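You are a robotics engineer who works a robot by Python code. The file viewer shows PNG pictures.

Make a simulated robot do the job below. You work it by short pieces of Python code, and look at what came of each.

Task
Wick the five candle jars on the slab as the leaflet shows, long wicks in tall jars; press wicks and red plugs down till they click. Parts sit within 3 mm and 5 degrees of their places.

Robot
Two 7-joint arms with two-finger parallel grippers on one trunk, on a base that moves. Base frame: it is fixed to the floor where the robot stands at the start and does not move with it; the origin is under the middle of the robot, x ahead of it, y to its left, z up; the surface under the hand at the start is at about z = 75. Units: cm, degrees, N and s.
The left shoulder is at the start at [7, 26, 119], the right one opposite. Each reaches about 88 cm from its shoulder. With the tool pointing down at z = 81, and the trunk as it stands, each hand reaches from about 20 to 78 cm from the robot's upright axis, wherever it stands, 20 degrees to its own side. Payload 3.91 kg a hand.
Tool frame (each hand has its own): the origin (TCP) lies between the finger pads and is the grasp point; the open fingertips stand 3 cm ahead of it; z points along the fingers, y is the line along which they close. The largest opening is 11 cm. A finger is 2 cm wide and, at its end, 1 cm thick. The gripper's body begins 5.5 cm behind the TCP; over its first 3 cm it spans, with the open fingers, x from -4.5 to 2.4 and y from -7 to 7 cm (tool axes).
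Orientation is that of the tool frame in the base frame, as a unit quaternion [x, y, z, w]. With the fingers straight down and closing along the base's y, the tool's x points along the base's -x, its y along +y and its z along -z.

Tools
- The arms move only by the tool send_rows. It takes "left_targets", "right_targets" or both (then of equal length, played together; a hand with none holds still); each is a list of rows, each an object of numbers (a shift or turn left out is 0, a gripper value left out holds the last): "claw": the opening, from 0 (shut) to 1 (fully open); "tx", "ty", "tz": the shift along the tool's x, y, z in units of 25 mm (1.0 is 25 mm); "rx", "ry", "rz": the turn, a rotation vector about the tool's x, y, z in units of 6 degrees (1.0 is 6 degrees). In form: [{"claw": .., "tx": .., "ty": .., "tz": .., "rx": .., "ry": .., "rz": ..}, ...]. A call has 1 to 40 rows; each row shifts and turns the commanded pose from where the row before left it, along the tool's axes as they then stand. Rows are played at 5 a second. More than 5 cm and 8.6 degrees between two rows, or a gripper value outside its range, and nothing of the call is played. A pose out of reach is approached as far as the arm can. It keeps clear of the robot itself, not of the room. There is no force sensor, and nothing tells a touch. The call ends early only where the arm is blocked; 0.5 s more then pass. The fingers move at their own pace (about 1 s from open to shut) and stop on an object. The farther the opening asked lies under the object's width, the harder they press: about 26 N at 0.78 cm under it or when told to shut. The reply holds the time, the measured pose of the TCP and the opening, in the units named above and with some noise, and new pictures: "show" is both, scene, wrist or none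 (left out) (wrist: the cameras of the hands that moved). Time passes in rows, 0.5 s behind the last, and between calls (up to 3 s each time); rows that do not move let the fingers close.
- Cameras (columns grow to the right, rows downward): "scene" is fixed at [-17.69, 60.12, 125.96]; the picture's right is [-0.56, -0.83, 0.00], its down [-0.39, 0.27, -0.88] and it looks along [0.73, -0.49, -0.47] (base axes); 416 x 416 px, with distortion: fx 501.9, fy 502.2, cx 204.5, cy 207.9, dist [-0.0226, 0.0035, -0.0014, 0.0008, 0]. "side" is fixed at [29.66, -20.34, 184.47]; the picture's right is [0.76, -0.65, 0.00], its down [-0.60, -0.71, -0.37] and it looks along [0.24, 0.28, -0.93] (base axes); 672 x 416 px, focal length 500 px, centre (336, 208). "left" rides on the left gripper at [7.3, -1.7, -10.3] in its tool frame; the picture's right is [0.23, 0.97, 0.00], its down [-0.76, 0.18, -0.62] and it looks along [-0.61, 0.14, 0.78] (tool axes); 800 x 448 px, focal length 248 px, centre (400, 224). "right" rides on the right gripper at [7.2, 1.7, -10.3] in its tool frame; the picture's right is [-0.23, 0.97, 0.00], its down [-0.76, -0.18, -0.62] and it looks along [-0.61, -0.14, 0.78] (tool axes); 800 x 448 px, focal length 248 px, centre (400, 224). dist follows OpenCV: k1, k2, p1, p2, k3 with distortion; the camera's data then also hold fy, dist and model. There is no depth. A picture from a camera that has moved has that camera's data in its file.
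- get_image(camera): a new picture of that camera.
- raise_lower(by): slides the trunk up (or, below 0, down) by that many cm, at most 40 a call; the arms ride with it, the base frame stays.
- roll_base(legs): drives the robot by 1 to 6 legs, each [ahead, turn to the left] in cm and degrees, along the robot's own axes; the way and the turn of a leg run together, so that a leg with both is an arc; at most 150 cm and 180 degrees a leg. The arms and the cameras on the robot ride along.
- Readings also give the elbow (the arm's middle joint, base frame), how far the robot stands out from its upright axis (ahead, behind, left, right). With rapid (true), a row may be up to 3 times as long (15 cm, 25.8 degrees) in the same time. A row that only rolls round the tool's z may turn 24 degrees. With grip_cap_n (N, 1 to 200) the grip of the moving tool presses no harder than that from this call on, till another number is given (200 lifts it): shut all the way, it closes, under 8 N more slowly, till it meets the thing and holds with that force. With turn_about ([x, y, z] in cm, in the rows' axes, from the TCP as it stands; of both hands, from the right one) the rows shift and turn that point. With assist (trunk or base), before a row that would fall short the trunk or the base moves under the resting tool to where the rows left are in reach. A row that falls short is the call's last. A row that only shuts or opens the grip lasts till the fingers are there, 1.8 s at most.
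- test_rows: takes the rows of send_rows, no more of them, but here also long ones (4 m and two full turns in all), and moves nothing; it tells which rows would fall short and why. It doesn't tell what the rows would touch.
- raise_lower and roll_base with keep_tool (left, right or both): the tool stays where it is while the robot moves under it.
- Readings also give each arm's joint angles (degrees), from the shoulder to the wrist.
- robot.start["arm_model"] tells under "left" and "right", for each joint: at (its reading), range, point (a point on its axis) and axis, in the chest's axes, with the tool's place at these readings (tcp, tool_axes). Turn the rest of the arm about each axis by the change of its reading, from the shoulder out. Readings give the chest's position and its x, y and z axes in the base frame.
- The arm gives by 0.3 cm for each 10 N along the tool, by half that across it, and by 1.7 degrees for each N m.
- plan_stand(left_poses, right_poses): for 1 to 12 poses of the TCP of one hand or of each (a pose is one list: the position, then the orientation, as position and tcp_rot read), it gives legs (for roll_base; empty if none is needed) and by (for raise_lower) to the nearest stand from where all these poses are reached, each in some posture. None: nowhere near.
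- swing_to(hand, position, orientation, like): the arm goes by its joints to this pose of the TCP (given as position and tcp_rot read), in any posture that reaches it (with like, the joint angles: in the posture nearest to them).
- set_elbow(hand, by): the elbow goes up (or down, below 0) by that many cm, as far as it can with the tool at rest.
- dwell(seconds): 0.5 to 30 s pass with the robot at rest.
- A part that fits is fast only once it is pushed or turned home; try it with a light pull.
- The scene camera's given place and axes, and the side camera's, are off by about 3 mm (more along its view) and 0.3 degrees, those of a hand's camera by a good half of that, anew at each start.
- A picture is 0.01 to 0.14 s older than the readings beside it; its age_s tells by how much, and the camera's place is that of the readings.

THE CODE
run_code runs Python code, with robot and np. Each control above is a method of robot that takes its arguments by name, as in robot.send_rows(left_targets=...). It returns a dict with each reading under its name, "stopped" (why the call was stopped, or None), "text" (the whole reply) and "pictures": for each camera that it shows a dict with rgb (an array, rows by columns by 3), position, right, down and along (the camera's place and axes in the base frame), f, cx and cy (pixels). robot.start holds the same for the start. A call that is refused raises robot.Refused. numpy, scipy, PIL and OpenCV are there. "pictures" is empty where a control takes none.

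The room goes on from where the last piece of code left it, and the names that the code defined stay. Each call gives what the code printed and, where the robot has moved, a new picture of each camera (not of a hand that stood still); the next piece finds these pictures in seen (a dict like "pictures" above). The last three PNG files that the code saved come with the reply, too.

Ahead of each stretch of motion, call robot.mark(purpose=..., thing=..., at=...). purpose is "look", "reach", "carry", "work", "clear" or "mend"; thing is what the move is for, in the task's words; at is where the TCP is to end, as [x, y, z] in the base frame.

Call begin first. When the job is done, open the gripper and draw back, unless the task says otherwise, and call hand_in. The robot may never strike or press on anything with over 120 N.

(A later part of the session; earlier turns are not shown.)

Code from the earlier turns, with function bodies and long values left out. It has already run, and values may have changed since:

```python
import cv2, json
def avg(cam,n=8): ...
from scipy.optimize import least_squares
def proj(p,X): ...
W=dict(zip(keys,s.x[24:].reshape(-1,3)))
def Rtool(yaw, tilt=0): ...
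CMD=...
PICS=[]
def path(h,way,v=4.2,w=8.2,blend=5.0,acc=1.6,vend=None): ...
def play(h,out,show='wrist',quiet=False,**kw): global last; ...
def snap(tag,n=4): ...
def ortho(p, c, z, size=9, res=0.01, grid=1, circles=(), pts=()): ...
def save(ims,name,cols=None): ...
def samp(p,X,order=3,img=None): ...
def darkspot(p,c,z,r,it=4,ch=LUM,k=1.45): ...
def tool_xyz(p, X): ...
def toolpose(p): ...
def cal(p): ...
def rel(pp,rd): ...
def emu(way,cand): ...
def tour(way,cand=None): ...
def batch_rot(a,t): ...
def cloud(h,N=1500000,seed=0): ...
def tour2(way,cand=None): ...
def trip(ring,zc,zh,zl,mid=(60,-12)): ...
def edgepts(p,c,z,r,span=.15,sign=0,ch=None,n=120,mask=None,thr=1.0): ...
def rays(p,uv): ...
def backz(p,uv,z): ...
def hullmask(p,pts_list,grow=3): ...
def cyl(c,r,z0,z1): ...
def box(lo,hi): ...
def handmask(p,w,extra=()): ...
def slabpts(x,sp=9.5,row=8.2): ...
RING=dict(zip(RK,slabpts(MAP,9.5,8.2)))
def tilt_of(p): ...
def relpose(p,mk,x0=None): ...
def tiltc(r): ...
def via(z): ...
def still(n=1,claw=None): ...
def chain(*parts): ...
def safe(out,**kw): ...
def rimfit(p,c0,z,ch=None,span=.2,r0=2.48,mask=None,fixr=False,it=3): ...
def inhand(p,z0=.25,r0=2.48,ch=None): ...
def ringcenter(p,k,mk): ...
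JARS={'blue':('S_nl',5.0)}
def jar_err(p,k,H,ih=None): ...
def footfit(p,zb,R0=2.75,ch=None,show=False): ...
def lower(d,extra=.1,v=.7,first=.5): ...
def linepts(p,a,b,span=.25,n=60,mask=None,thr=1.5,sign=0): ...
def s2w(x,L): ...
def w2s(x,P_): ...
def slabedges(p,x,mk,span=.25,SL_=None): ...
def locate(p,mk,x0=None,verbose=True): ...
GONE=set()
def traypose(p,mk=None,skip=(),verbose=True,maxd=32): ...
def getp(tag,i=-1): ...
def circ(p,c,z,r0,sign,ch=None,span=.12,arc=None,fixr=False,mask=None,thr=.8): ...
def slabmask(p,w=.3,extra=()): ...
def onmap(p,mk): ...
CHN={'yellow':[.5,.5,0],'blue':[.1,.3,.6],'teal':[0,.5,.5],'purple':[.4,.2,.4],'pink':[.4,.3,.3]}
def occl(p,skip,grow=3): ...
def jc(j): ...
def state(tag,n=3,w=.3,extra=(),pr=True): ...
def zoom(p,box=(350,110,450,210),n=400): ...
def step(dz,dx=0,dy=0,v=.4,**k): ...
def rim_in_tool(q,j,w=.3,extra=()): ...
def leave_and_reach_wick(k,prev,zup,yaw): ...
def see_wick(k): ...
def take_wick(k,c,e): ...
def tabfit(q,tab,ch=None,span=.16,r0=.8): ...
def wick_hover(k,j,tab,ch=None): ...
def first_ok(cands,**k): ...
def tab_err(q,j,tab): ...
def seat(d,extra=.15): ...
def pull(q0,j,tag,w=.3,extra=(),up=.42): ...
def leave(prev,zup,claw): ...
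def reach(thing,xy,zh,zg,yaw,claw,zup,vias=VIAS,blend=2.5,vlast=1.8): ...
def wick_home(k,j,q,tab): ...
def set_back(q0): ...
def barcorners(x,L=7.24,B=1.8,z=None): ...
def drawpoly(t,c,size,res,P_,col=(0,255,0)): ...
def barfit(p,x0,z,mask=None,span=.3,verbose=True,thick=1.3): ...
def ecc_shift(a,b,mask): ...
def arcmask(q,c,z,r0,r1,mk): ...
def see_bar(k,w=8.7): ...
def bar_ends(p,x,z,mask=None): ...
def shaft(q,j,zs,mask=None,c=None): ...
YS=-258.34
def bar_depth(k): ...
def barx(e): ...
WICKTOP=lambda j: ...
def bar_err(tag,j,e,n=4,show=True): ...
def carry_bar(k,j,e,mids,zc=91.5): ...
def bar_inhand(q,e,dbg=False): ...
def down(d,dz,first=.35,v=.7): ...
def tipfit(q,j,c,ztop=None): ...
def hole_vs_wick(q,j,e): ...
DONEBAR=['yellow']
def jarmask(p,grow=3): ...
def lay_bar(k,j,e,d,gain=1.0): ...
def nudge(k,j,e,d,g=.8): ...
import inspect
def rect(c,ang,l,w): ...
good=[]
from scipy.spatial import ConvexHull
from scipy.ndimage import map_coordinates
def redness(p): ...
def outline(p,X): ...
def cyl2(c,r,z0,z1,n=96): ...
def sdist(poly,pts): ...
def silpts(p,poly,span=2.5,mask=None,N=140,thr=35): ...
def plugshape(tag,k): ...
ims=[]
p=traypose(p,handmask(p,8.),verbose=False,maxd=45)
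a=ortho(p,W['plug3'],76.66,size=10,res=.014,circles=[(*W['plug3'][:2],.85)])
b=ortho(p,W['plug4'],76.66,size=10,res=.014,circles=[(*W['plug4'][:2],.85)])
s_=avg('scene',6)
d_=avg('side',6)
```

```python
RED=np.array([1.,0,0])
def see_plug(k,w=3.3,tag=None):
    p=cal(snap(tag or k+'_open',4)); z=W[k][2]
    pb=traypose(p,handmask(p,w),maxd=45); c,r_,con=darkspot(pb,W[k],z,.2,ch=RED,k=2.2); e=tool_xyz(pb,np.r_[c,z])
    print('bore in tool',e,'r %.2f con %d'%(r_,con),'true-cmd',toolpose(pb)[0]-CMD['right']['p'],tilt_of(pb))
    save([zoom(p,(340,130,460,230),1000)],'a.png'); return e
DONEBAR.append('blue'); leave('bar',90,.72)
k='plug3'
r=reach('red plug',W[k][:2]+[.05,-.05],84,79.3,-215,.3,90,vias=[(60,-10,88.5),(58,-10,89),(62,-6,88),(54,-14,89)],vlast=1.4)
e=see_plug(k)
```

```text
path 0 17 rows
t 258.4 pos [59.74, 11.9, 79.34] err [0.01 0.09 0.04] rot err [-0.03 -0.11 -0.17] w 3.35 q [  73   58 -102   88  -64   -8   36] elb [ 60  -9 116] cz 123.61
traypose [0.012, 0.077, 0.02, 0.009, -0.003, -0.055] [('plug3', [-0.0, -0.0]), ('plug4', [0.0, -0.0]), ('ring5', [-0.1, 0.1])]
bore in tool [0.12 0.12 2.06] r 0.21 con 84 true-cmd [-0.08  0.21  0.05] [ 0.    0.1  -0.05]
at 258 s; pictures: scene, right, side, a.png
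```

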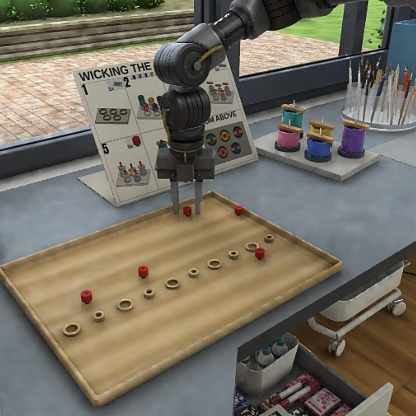

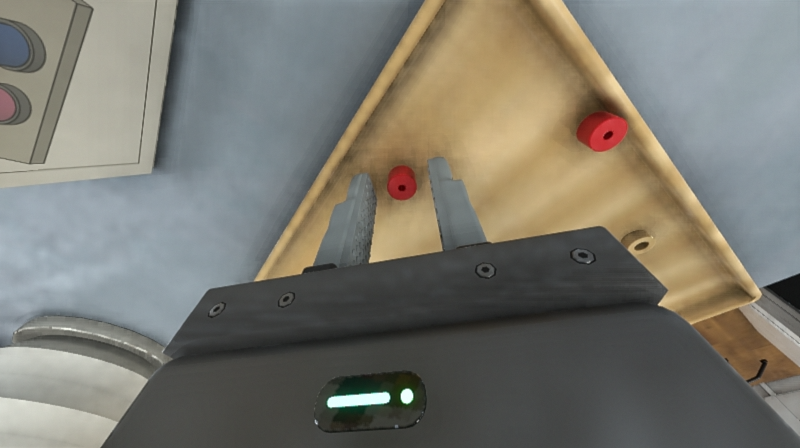

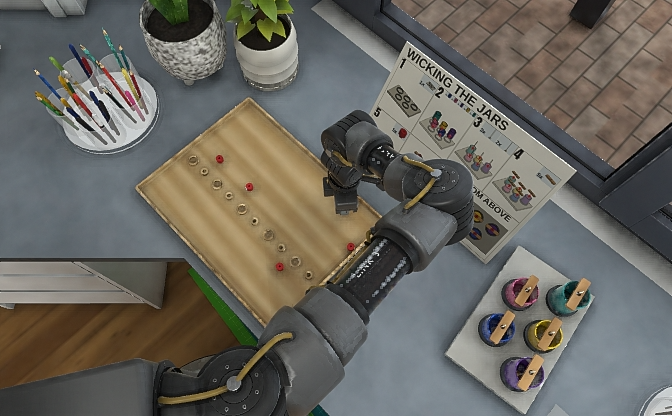

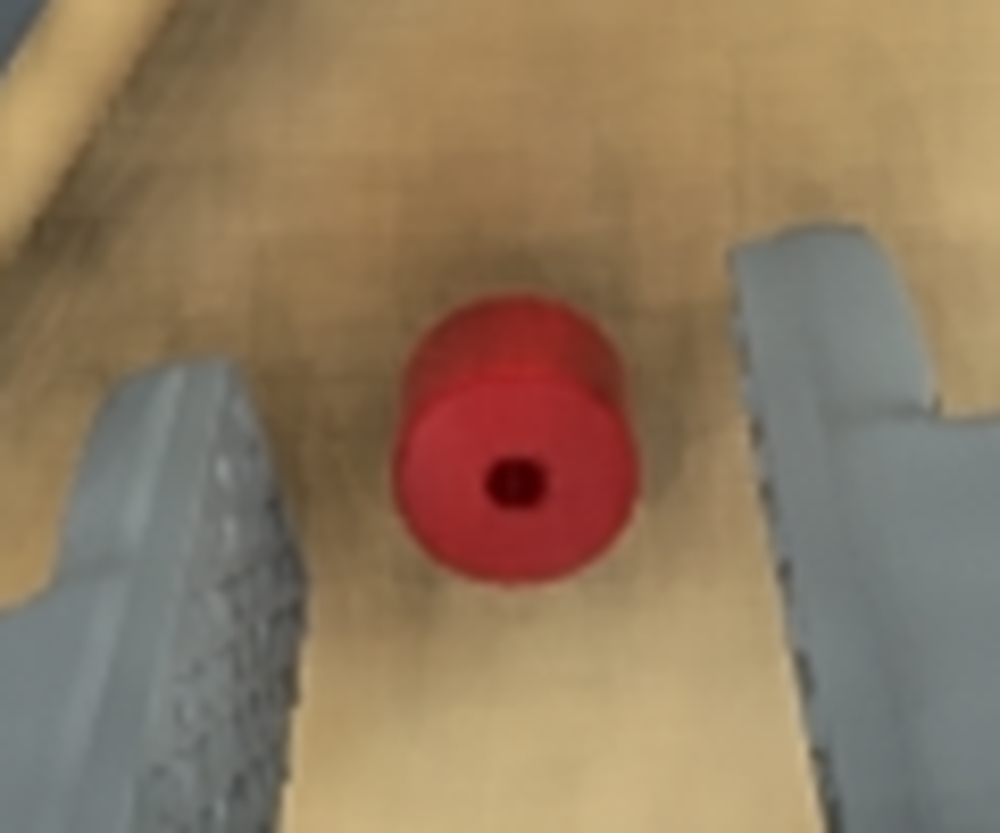

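```python
def toolpic(p):
    """same picture with the camera given in a frame that rides with the tool (z up, origin at TCP, x = tool x, y = -tool y)"""
    t,R=toolpose(p); M_=np.diag([1,-1,-1.])@R.T; q=dict(p); q['position']=M_@(p['position']-t)
    for k in('right','down','along'): q[k]=M_@p[k]
    return q
def plug_inhand(p,e,pr=True):
    q=toolpic(p); c,r_,con=darkspot(q,[e[0],-e[1]],-e[2],.2,ch=RED,k=2.2)
    # far edge of the top and near edge of the underside, along the line of sight
    dd=c-q['position'][:2]; dd/=np.linalg.norm(dd); nn=np.array([-dd[1],dd[0]]); res=[]
    for sg,z in((1,-e[2]),(-1,-e[2]-1.2)):
        s=np.linspace(.55,1.15,61); es=[]
        for a in np.radians([-20,-10,0,10,20]):
            u=sg*(dd*np.cos(a)+nn*np.sin(a)); v=samp(q,np.c_[c[0]+u[0]*s,c[1]+u[1]*s,0*s+z]); v=v[:,1]
            lo,hi=v[:8].mean(),v[-8:].mean(); es.append(s[0]+np.clip((hi-v)/(hi-lo),0,1).sum()*.01 if hi-lo>12 else np.nan)
        res.append(np.nanmedian(es))
    if pr: print('  bore in tool',np.r_[c[0],-c[1],e[2]].round(3).tolist(),'r %.2f far %.3f near %.3f'%(r_,*res))
    return np.r_[c[0],-c[1],e[2]]
plug_inhand(getp('plug3_open'),e)
r=safe(still(1,0.),show='none'); GONE.add(k); p=cal(snap(k+'_grip',4)); e=plug_inhand(p,e)
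save([zoom(getp('plug3_open'),(360,140,440,220),700),zoom(p,(360,140,440,220),700)],'a.png')
```

```text
bore in tool [0.12, 0.116, 2.057] r 0.21 far 0.839 near 0.841
t 259.2 pos [59.75, 11.89, 79.33] err [0.02 0.08 0.03] rot err [-0.03 -0.11 -0.17] w 1.51 q [  73   58 -102   88  -64   -8   36] elb [ 60  -9 116] cz 123.61
  bore in tool [0.095, 0.047, 2.057] r 0.22 far 0.817 near 0.848
at 259 s; pictures: scene, right, side, a.png
```

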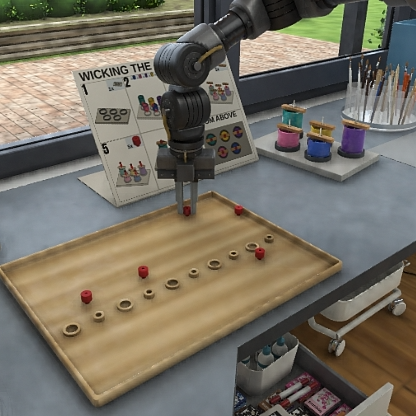

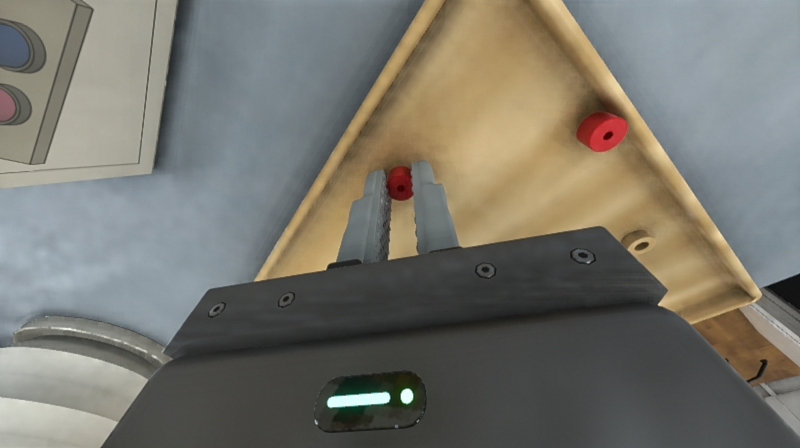

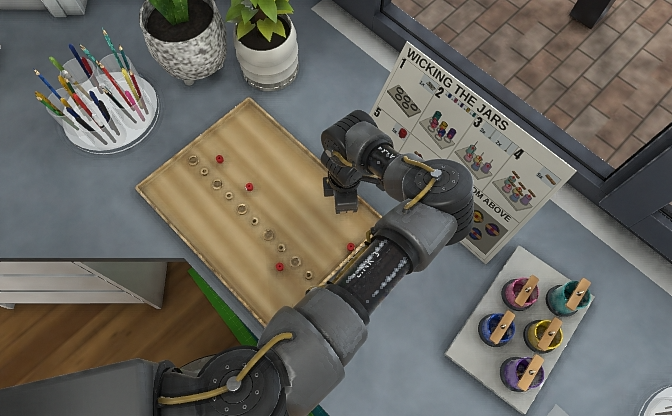

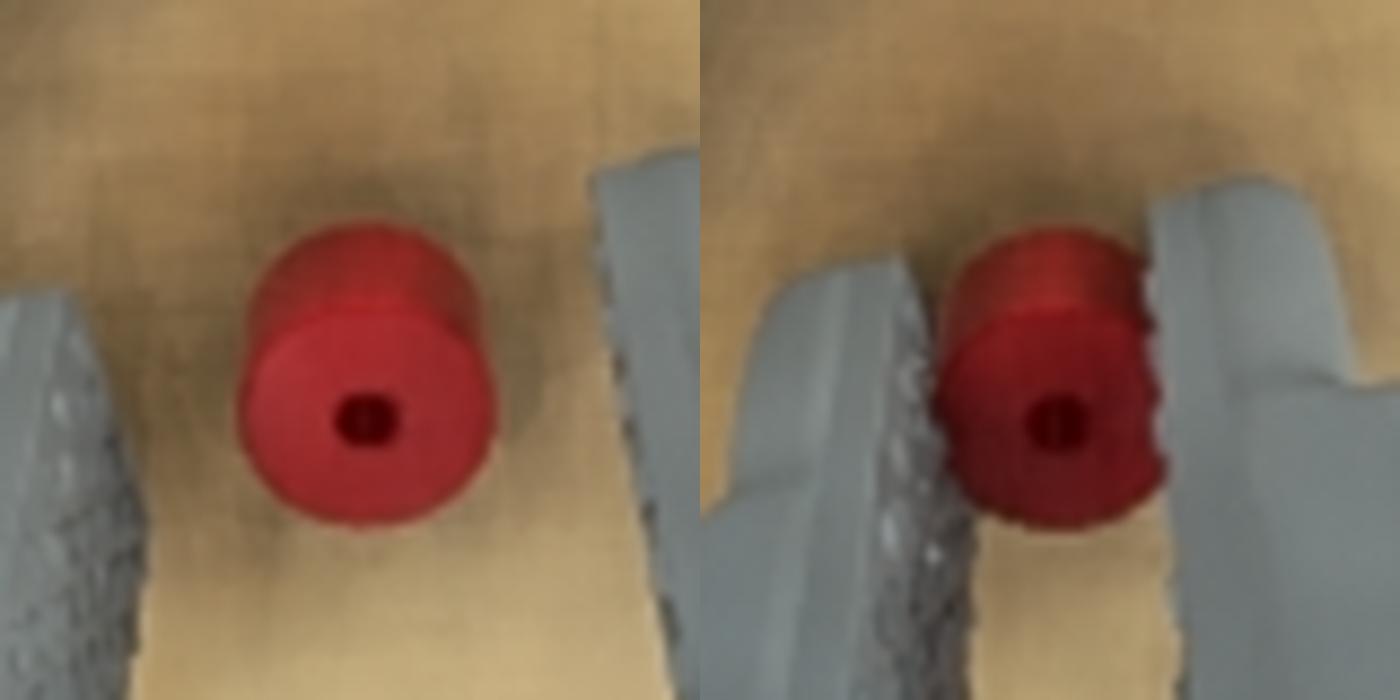

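```python
PL=1.82
def plugx(e): return [cyl(e[:2],.9,e[2],e[2]+1.25)]
def carry_plug(j,e,mids,zc=None,bias=(0,0),gap=1.35,away=(0,0)):
    P1=CMD['right']['p'].copy(); y0=CMD['right']['yaw']; x_,y_=jc(j)-Rtool(YS).apply([e[0],e[1],0])[:2]+bias; zh=WICKTOP(j)+e[2]+PL+gap
    robot.mark(purpose='carry',thing='red plug',at=[x_,y_,77.02+JARS[j][1]+2+e[2]]); c=[]
    for ms in mids:
        pts=[np.r_[P1[:2]+away,P1[2]+5]]+[np.array(m,float) for m in ms]+[np.array([x_,y_,max(zc or 0,zh+1.3)])]
        s=np.r_[0,np.cumsum([np.linalg.norm((a-b)[:2]) for a,b in zip(pts[:-1],pts[1:])])]
        c.append([(a,y0+(YS-y0)*si/s[-1],0,2.5 if i==0 else 4.2) for i,(a,si) in enumerate(zip(pts,s))]+[((x_,y_,zh),YS,0,1.2)])
    return play('right',first_ok(c,blend=2))
def holefit(q,j,c):
    """centre of the bar's hole, from the parts of its edge that the wick does not cover"""
    z=77.02+JARS[j][1]+.8; dd=np.array(c)-q['position'][:2]; a0=np.arctan2(dd[1],dd[0])
    return circ(q,c,z,.42,1,ch=RED,span=.16,fixr=True,thr=.4,arc=lambda a,c:np.abs((a-a0+np.pi)%(2*np.pi)-np.pi)>np.radians(42))
def barmask(q,j):
    H=77.02+JARS[j][1]; a=rect(jc(j),11.7,7.4,2.1); return hullmask(q,[np.array([[x,y,z] for x,y in a for z in(H,H+.85)])])
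def plug_err(tag,j,e,tip=False,n=4,show=True):
    q=state(tag,n,1.5,plugx(e)); t_,R_=toolpose(q); H=77.02+JARS[j][1]; mk=handmask(q,1.5,plugx(e))
    b=t_+R_@(e+[0,0,PL]); f=rimfit(q,jc(j),H,mask=mk|barmask(q,j),span=.22,ch=CHN[j],fixr=True); h=holefit(q,j,f[0])
    nn,o=shaft(q,j,np.arange(H+1.3,H+2.65,.1),mk,f[0])
    out=dict(q=q,b=b,rim=f[0],hole=h[0],gap=b[2]-WICKTOP(j))
    print('  gap %.2f'%out['gap'],'rim-bore',(f[0]-b[:2]).round(3).tolist(),f[2:],'hole-bore',(h[0]-b[:2]).round(3).tolist(),h[2:],'shaft off rim',np.round(np.median(o[:,1]),3) if len(o)>2 else None,len(o),'along',nn.round(2))
    if tip: t=tipfit(q,j,f[0]); out['tip']=t; print('  tip-bore',(t-b[:2]).round(3).tolist())
    if show: save([zoom(q,(345,95,455,215),1000)],'a.png')
    return out
j='blue'
r=carry_plug(j,e,[[(61,-12,88.5)],[(58,-10,89)],[(54,-14,89)]],bias=(.05,-.15))
e=plug_inhand(cal(snap('plug3_car',4)),e); o=plug_err('plug3_hover',j,e,tip=True)
```

```text
path 0 15 rows
t 262.6 pos [64.98, -30.67, 90.07] err [0.02 0.07 0.07] rot err [ 0.11 -0.23  0.11] w 1.51 q [  77  117 -102   98  -65    3   31] elb [ 47 -42 126] cz 123.5
  bore in tool [0.073, -0.027, 2.057] r 0.25 far 0.771 near 0.890
  cmd z 90.00 true [ 64.92 -30.66  89.96] true-cmd [-0.04  0.08 -0.04] read-cmd [0.02 0.07 0.07] tilt [ 0.15 -0.12  0.14] w 1.51 (-0.0003, 0.0002)
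  gap 1.31 rim-bore [-0.101, -0.006] (0.013, 40) hole-bore [-0.071, -0.061] (0.012, 92) shaft off rim 0.01 10 along [-1.    0.02]
  tip-bore [-0.118, -0.101]
at 263 s; pictures: scene, right, side, a.png
```

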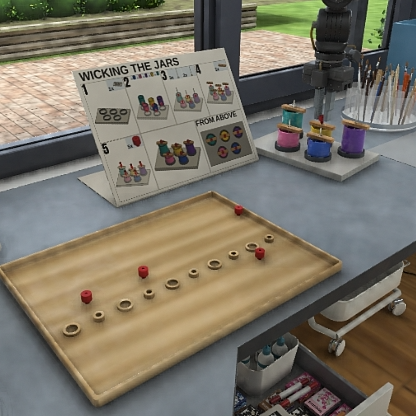

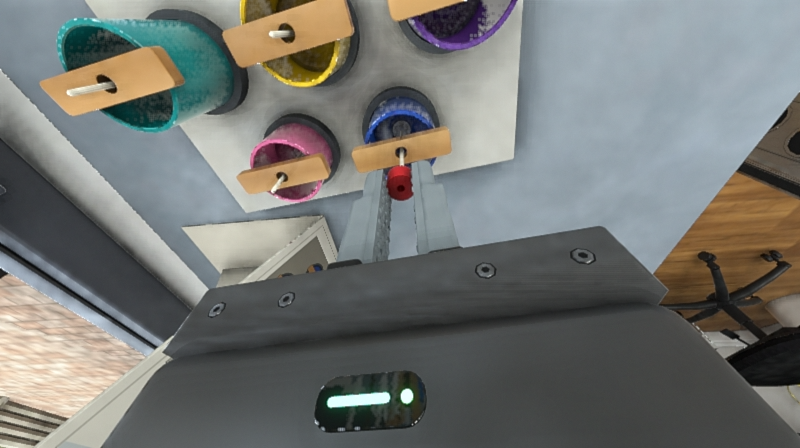

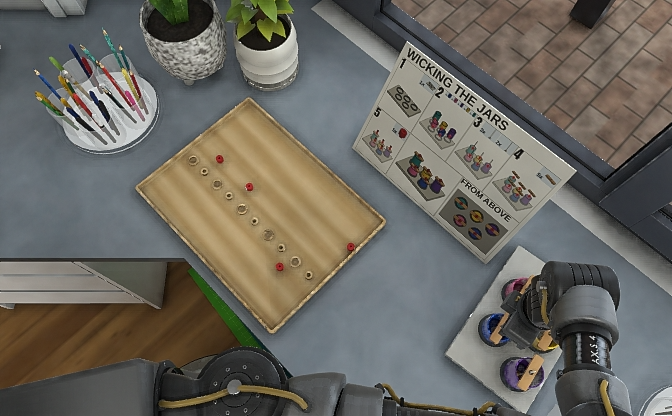

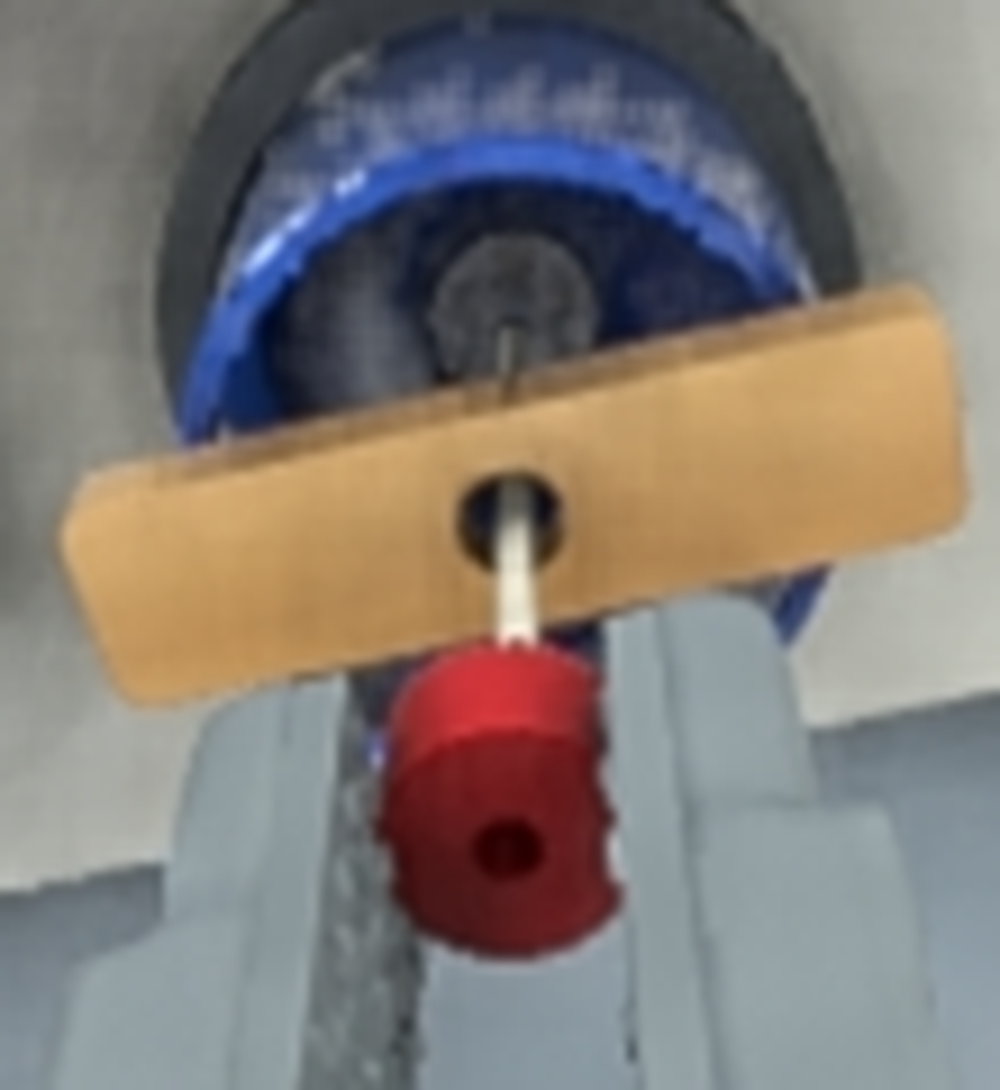

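```python
def plug_inhand2(p,e,pr=True):
    q=toolpic(p); f=circ(q,[e[0],-e[1]],-e[2],.21,1,ch=RED,span=.13,thr=.2)
    e2=np.r_[f[0][0],-f[0][1],e[2]]
    c=f[0]; dd=c-q['position'][:2]; a0=np.arctan2(dd[1],dd[0]); ang=lambda a,b:np.abs((a-b+np.pi)%(2*np.pi)-np.pi)
    res=[]
    for z,b,wd in((-e[2],a0,42),(-e[2]-1.2,a0+np.pi,42)):
        uv,a,g=edgepts(q,c,z,.83,span=.2,sign=1,ch=[-.5,1,.3],thr=.3); E=backz(q,uv,z)[ang(a,b)<np.radians(wd)]
        s=least_squares(lambda x:np.hypot(*(E-x).T)-.83,c,loss='cauchy',f_scale=.012); res.append(np.round([s.x[0],-s.x[1]],3).tolist())
    if pr: print('  bore',e2.round(3).tolist(),'r %.2f'%f[1],f[2:],'top by far edge',res[0],'underside by near edge',res[1])
    return e2
e0=np.array([.095,.047,2.057])
for t in ['plug3_open','plug3_grip','plug3_car','plug3_hover']: plug_inhand2(getp(t),e0)
ims=[ortho(toolpic(getp(t)),[.095,-.047],-2.057,size=3.2,res=.005,grid=0,circles=[(.095,-.047,.21),(.095,-.047,.83)]) for t in ['plug3_open','plug3_grip','plug3_hover']]
save(ims,'a.png')
```

```text
bore [0.126, 0.111, 2.057] r 0.20 (0.004, 120) top by far edge [0.129, 0.106] underside by near edge [0.104, 0.105]
  bore [0.113, 0.05, 2.057] r 0.21 (0.007, 120) top by far edge [0.107, 0.048] underside by near edge [0.086, 0.046]
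  bore [0.108, 0.046, 2.057] r 0.22 (0.004, 120) top by far edge [0.112, 0.058] underside by near edge [0.168, -0.084]
  bore [0.107, 0.044, 2.057] r 0.22 (0.004, 120) top by far edge [0.112, 0.057] underside by near edge [0.167, -0.086]
at 263 s; pictures: a.png
```

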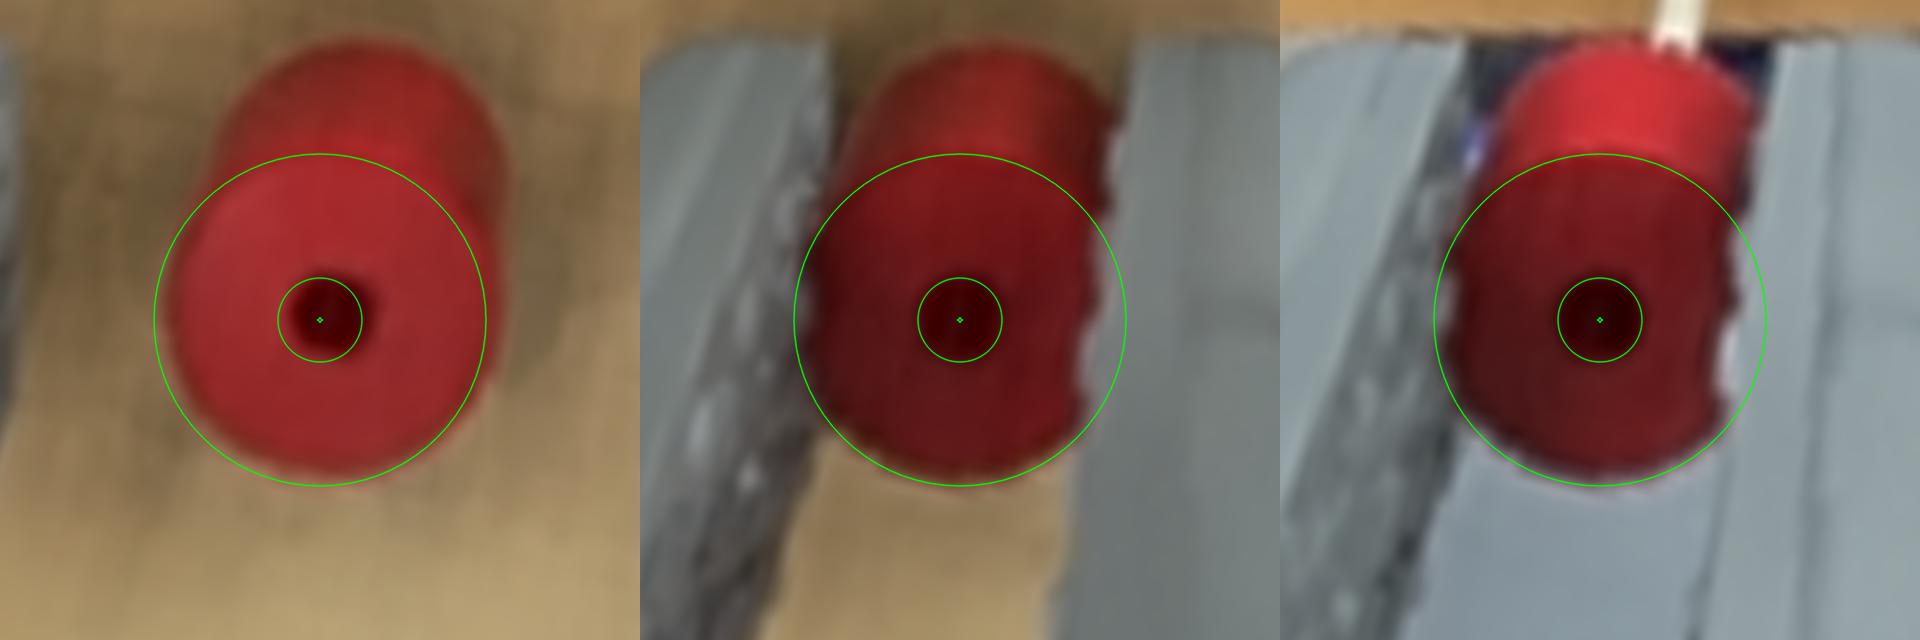

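```python
e=np.array([.105,.047,2.057])
def wick_xy(o):
    """across the line of sight from the shaft, along it from rim and hole"""
    return o['wick']
def plug_err(tag,j,e,n=4,show=True,q=None):
    if q is None: q=state(tag,n,1.5,plugx(e))
    t_,R_=toolpose(q); H=77.02+JARS[j][1]; mk=handmask(q,1.5,plugx(e))
    b=t_+R_@(e+[0,0,PL]); f=rimfit(q,jc(j),H,mask=mk|barmask(q,j),span=.22,ch=CHN[j],fixr=True); h=holefit(q,j,f[0])
    nn,o=shaft(q,j,np.arange(H+1.2,H+2.65,.08),mk,f[0]); dd=np.array([nn[1],-nn[0]])
    c=f[0]+dd*((h[0]-f[0])@dd)*.5+(nn*np.median(o[:,1]) if len(o)>2 else 0)
    out=dict(q=q,b=b,rim=f[0],hole=h[0],gap=b[2]-WICKTOP(j),d=c-b[:2])
    print('  gap %.2f'%out['gap'],'rim-bore',(f[0]-b[:2]).round(3).tolist(),f[2:],'hole-bore',(h[0]-b[:2]).round(3).tolist(),h[2:],'shaft off rim',np.round(np.median(o[:,1]),3) if len(o)>2 else None,len(o),'=> d',out['d'].round(3).tolist())
    if show: save([zoom(q,(345,105,455,215),1000)],'a.png')
    return out
o=plug_err('',j,e,q=o['q'])
down(o['d']*.7,-(o['gap']-.3),first=.4,v=.5)
o=plug_err('plug3_a',j,e)
```

```text
gap 1.31 rim-bore [-0.035, 0.04] (0.013, 40) hole-bore [-0.006, -0.015] (0.012, 92) shaft off rim 0.008 12 => d [-0.044, 0.013]
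  cmd z 88.99 true [ 64.89 -30.54  88.97] true-cmd [-0.04  0.19 -0.02] read-cmd [-0.06  0.08 -0.01] tilt [ 0.17 -0.15  0.19] w 1.51 (-0.0001, 0.0002)
  gap 0.32 rim-bore [-0.002, -0.092] (0.008, 41) hole-bore [0.007, -0.143] (0.01, 92) shaft off rim 0.002 3 => d [-0.005, -0.117]
at 264 s; pictures: scene, right, side, a.png
```

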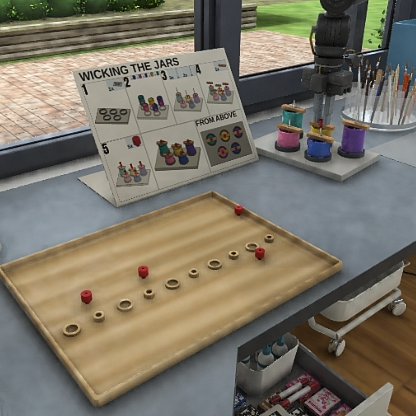

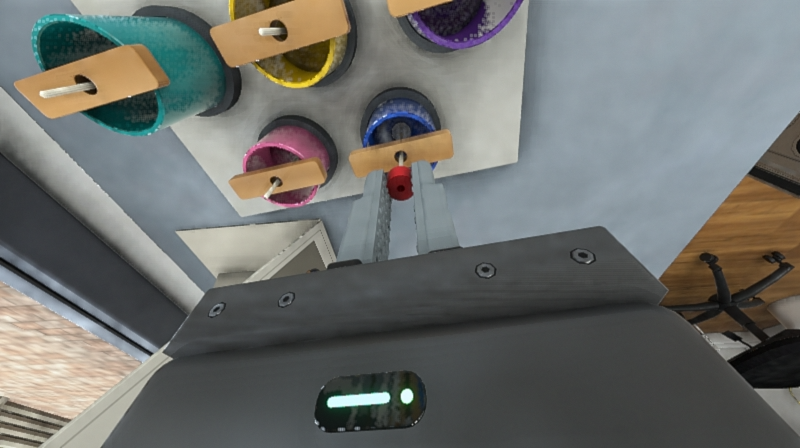

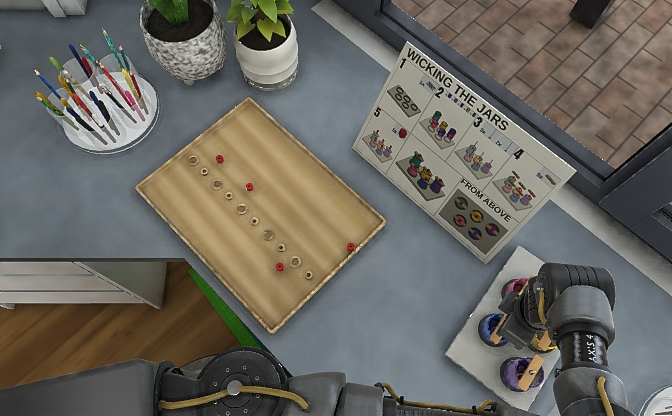

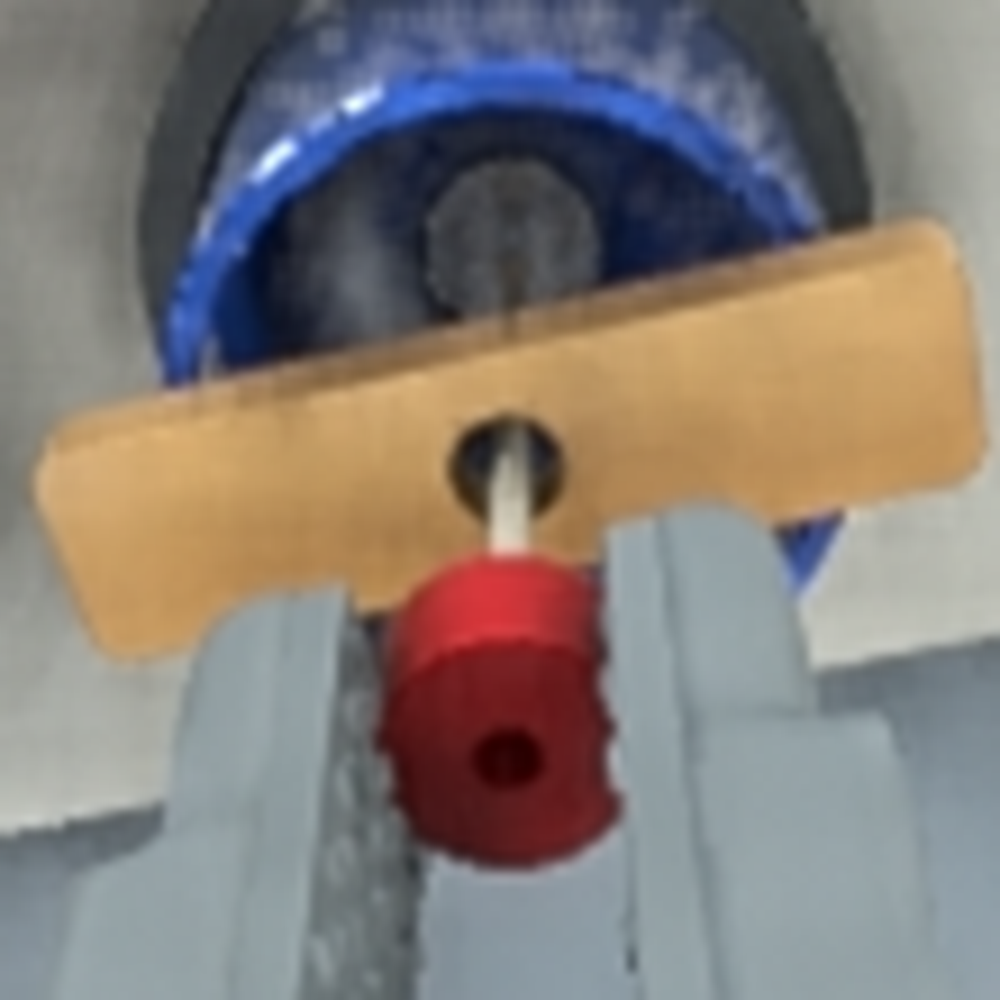

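```python
step(-.17,*(o['d']*.7),v=.2)
o=plug_err('plug3_b',j,e)
```

```text
cmd z 88.82 true [ 64.84 -30.61  88.84] true-cmd [-0.08  0.2   0.02] read-cmd [-0.06  0.11 -0.03] tilt [ 0.13 -0.18  0.15] w 1.51 (0.0, 0.0001)
  gap 0.19 rim-bore [0.038, -0.004] (0.014, 40) hole-bore [0.047, -0.072] (0.015, 92) shaft off rim None 0 => d [0.037, -0.038]
at 264 s; pictures: scene, side, a.png
```

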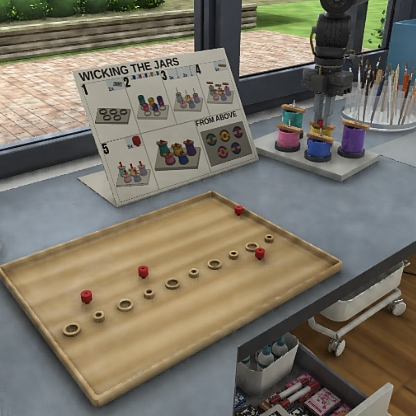

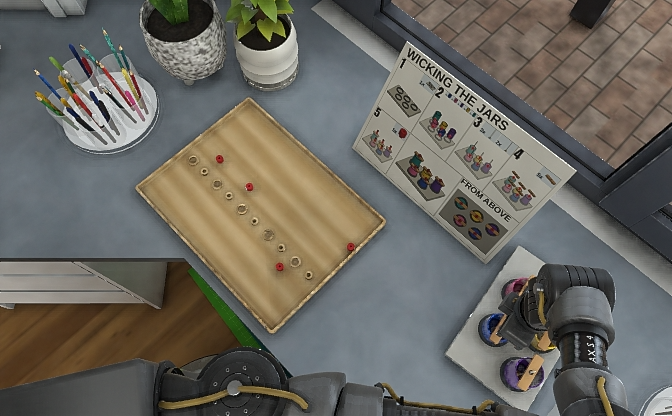

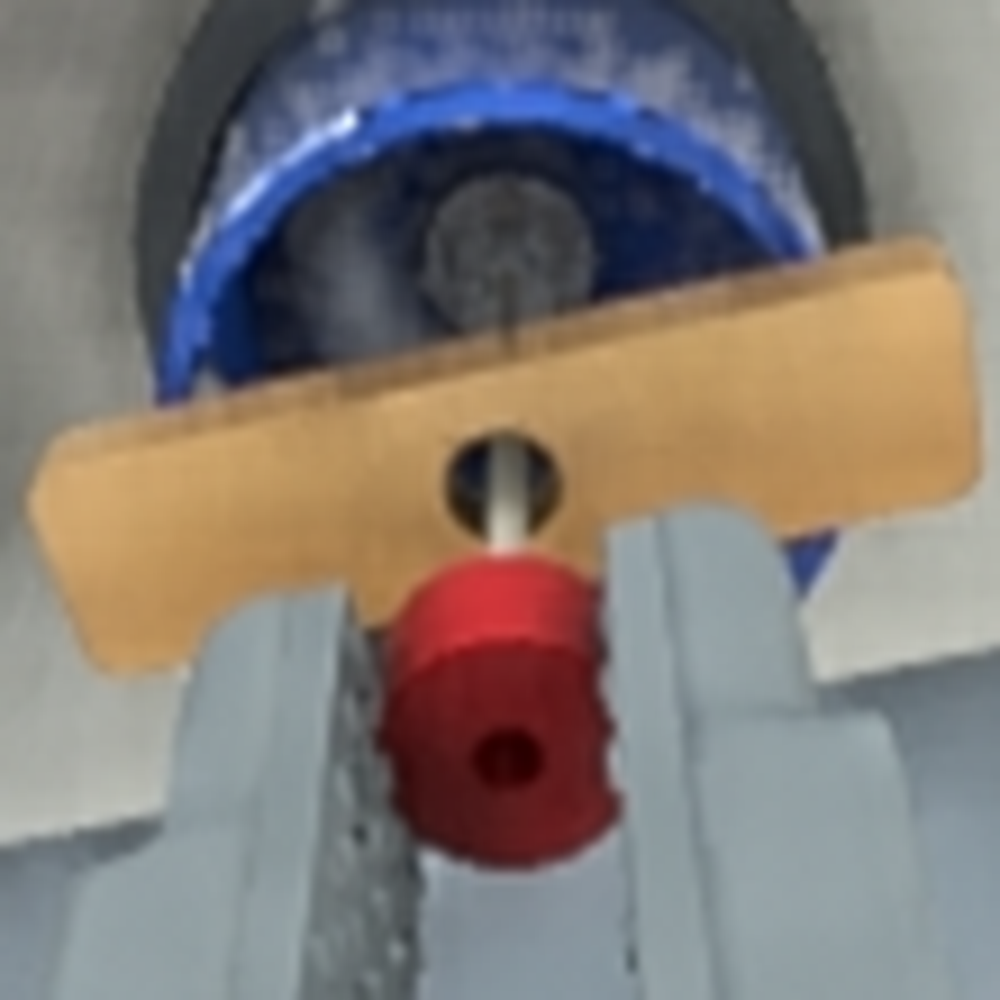

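```python
robot.mark(purpose='work',thing='red plug',at=[*CMD['right']['p'][:2],86.08])
step(-.7,*(o['d']*.4),v=.25)
o=plug_err('plug3_c',j,e); plug_inhand2(o['q'],e)
```

```text
cmd z 88.12 true [ 64.83 -30.67  88.2 ] true-cmd [-0.11  0.16  0.08] read-cmd [-0.06  0.21  0.15] tilt [ 0.18 -0.22  0.15] w 1.51 (-0.0001, 0.0002)
  gap -0.45 rim-bore [0.054, 0.039] (0.015, 41) hole-bore [0.043, -0.036] (0.014, 92) shaft off rim None 0 => d [0.052, 0.001]
  bore [0.109, 0.045, 2.057] r 0.22 (0.004, 120) top by far edge [0.112, 0.055] underside by near edge [0.079, 0.044]
at 265 s; pictures: scene, right, side, a.png
```

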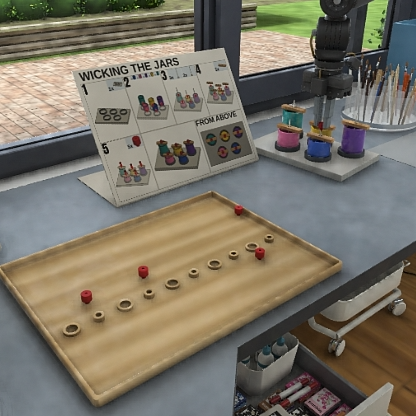

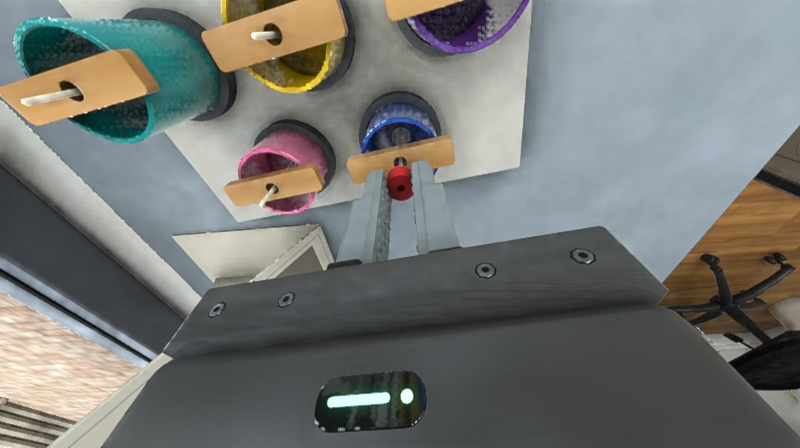

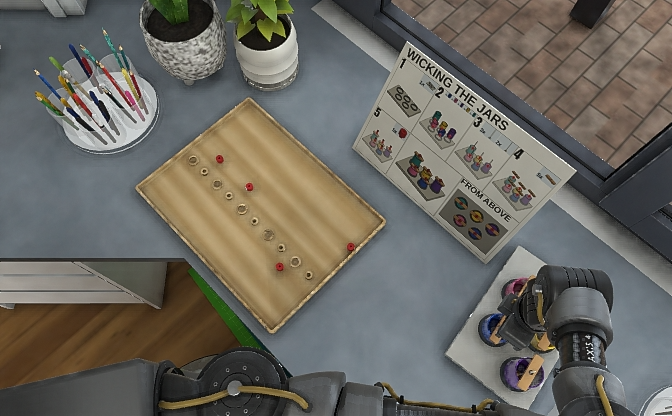

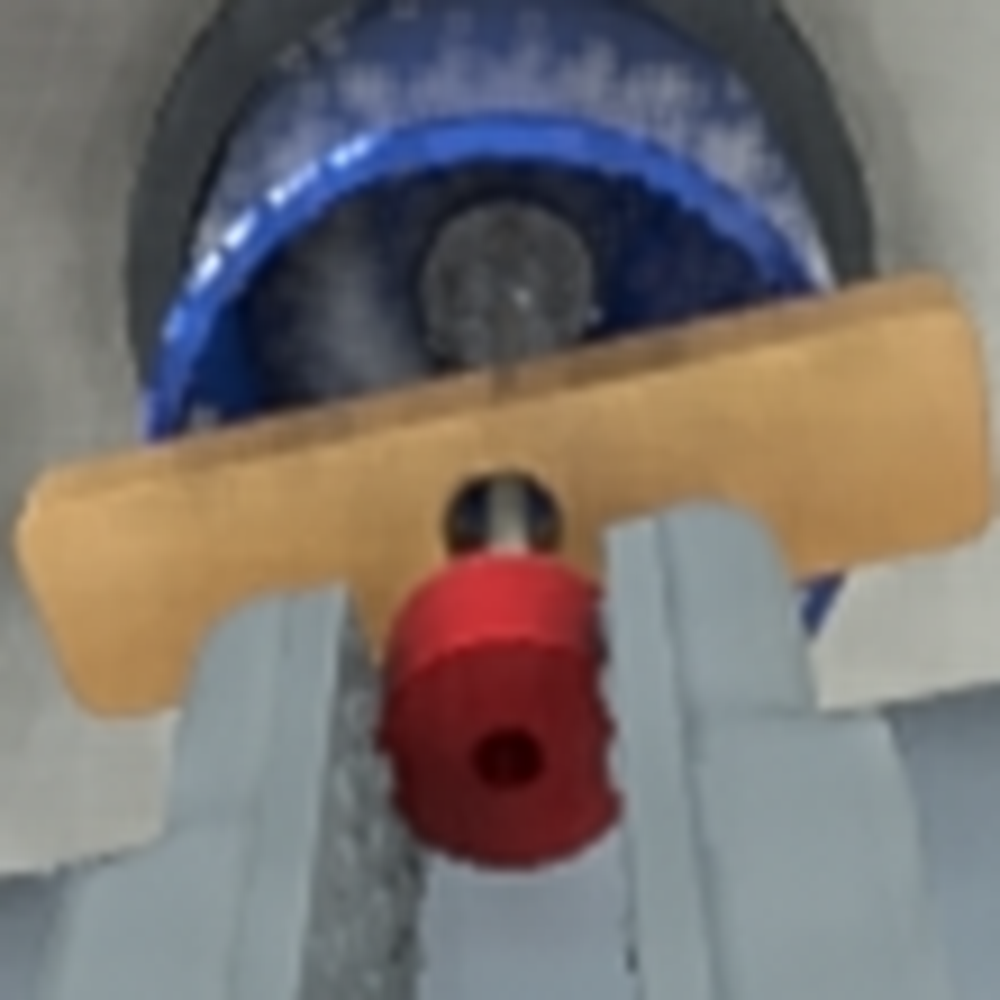

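```python
def plug_state(tag,j,e,show=True):
    q=state(tag,4,1.5,plugx(e)); t_,R_=toolpose(q); H=77.02+JARS[j][1]; b=t_+R_@(e+[0,0,1.2]); mk=handmask(q,1.5,plugx(e))
    f=rimfit(q,jc(j),H,mask=mk|barmask(q,j),span=.22,ch=CHN[j],fixr=True)
    print('  head above bar %.2f'%(b[2]-H-.8),'rim-bore',(f[0]-b[:2]).round(3).tolist(),f[2:],'jar off ring',(f[0]-RING[JARS[j][0]]).round(2)); plug_inhand2(q,e)
    if show: save([zoom(q,(325,105,475,235),1100)],'a.png')
    return dict(q=q,up=b[2]-H-.8,d=f[0]-b[:2])
step(-1.8,.04,0,v=.4)
o=plug_state('plug3_d',j,e)
```

```text
cmd z 86.32 true [ 64.84 -30.75  86.37] true-cmd [-0.13  0.07  0.05] read-cmd [-0.09  0.06  0.13] tilt [ 0.19 -0.27  0.13] w 1.51 (-0.0001, 0.0002)
  head above bar 0.29 rim-bore [0.032, 0.058] (0.014, 40) jar off ring [-0.03 -0.1 ]
  bore [0.154, 0.038, 2.057] r 0.26 (0.025, 110) top by far edge [0.111, 0.045] underside by near edge [0.08, 0.046]
at 266 s; pictures: scene, right, side, a.png
```

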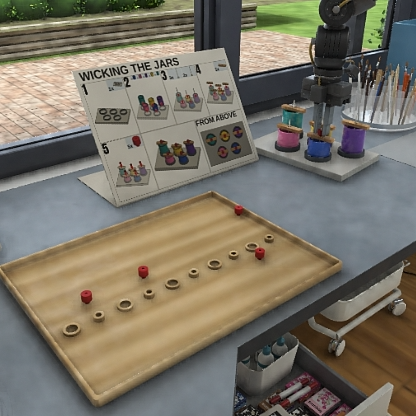

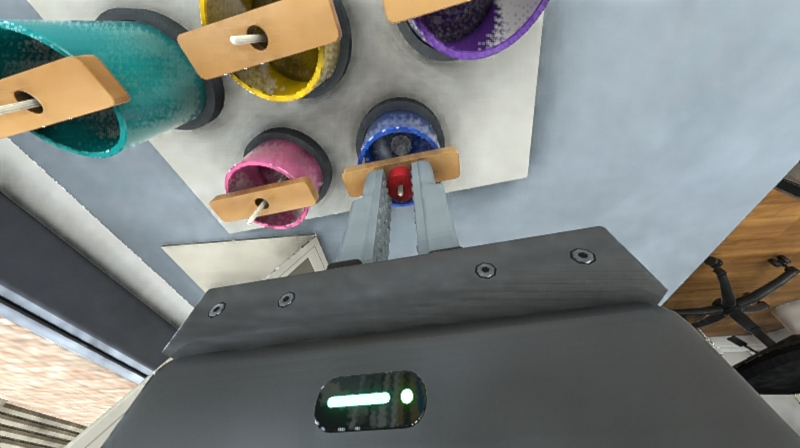

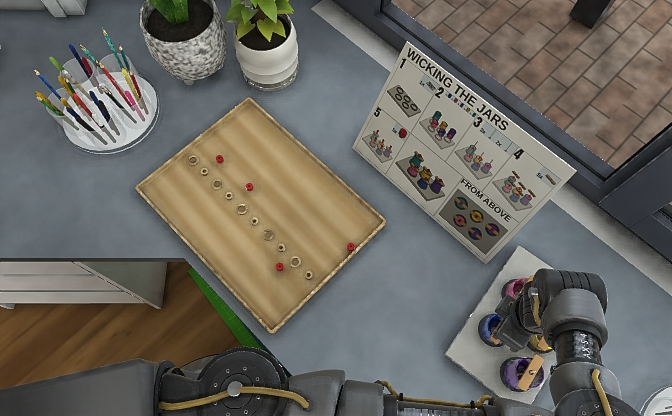

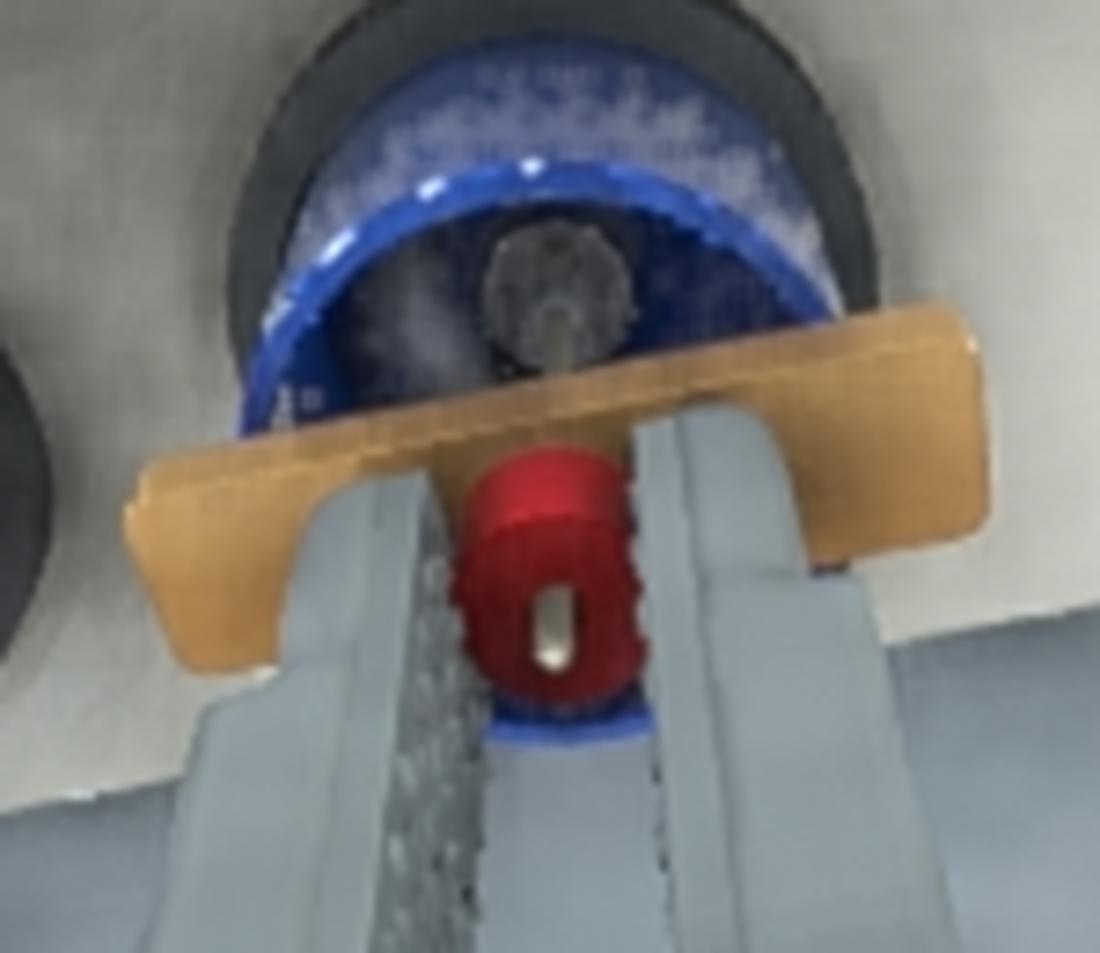

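```python
step(-.5,.01,.02,v=.3); o1=plug_state('plug3_p1',j,e,show=False)
step(-.55,v=.3); o2=plug_state('plug3_p2',j,e,show=False)
save([zoom(x['q'],(345,125,455,225),800) for x in(o1,o2)],'a.png')
```

```text
cmd z 85.82 true [ 64.84 -30.7   86.04] true-cmd [-0.15  0.11  0.23] read-cmd [-0.13  0.01  0.23] tilt [ 0.1  -0.17  0.17] w 1.51 (0.0001, -0.0006)
  head above bar -0.03 rim-bore [0.049, -0.009] (0.015, 42) jar off ring [-0.03 -0.12]
  bore [0.177, 0.035, 2.057] r 0.26 (0.026, 117) top by far edge [0.112, 0.043] underside by near edge [0.155, -0.074]
  cmd z 85.27 true [ 64.8  -30.68  86.02] true-cmd [-0.19  0.12  0.76] read-cmd [-0.17  0.03  0.76] tilt [ 0.04 -0.63  0.12] w 1.51 (0.0004, -0.0022)
  head above bar -0.05 rim-bore [0.049, -0.018] (0.012, 42) jar off ring [-0.04 -0.12]
  bore [0.163, 0.032, 2.057] r 0.26 (0.024, 116) top by far edge [0.107, 0.044] underside by near edge [0.162, -0.078]
at 267 s; pictures: scene, right, side, a.png
```

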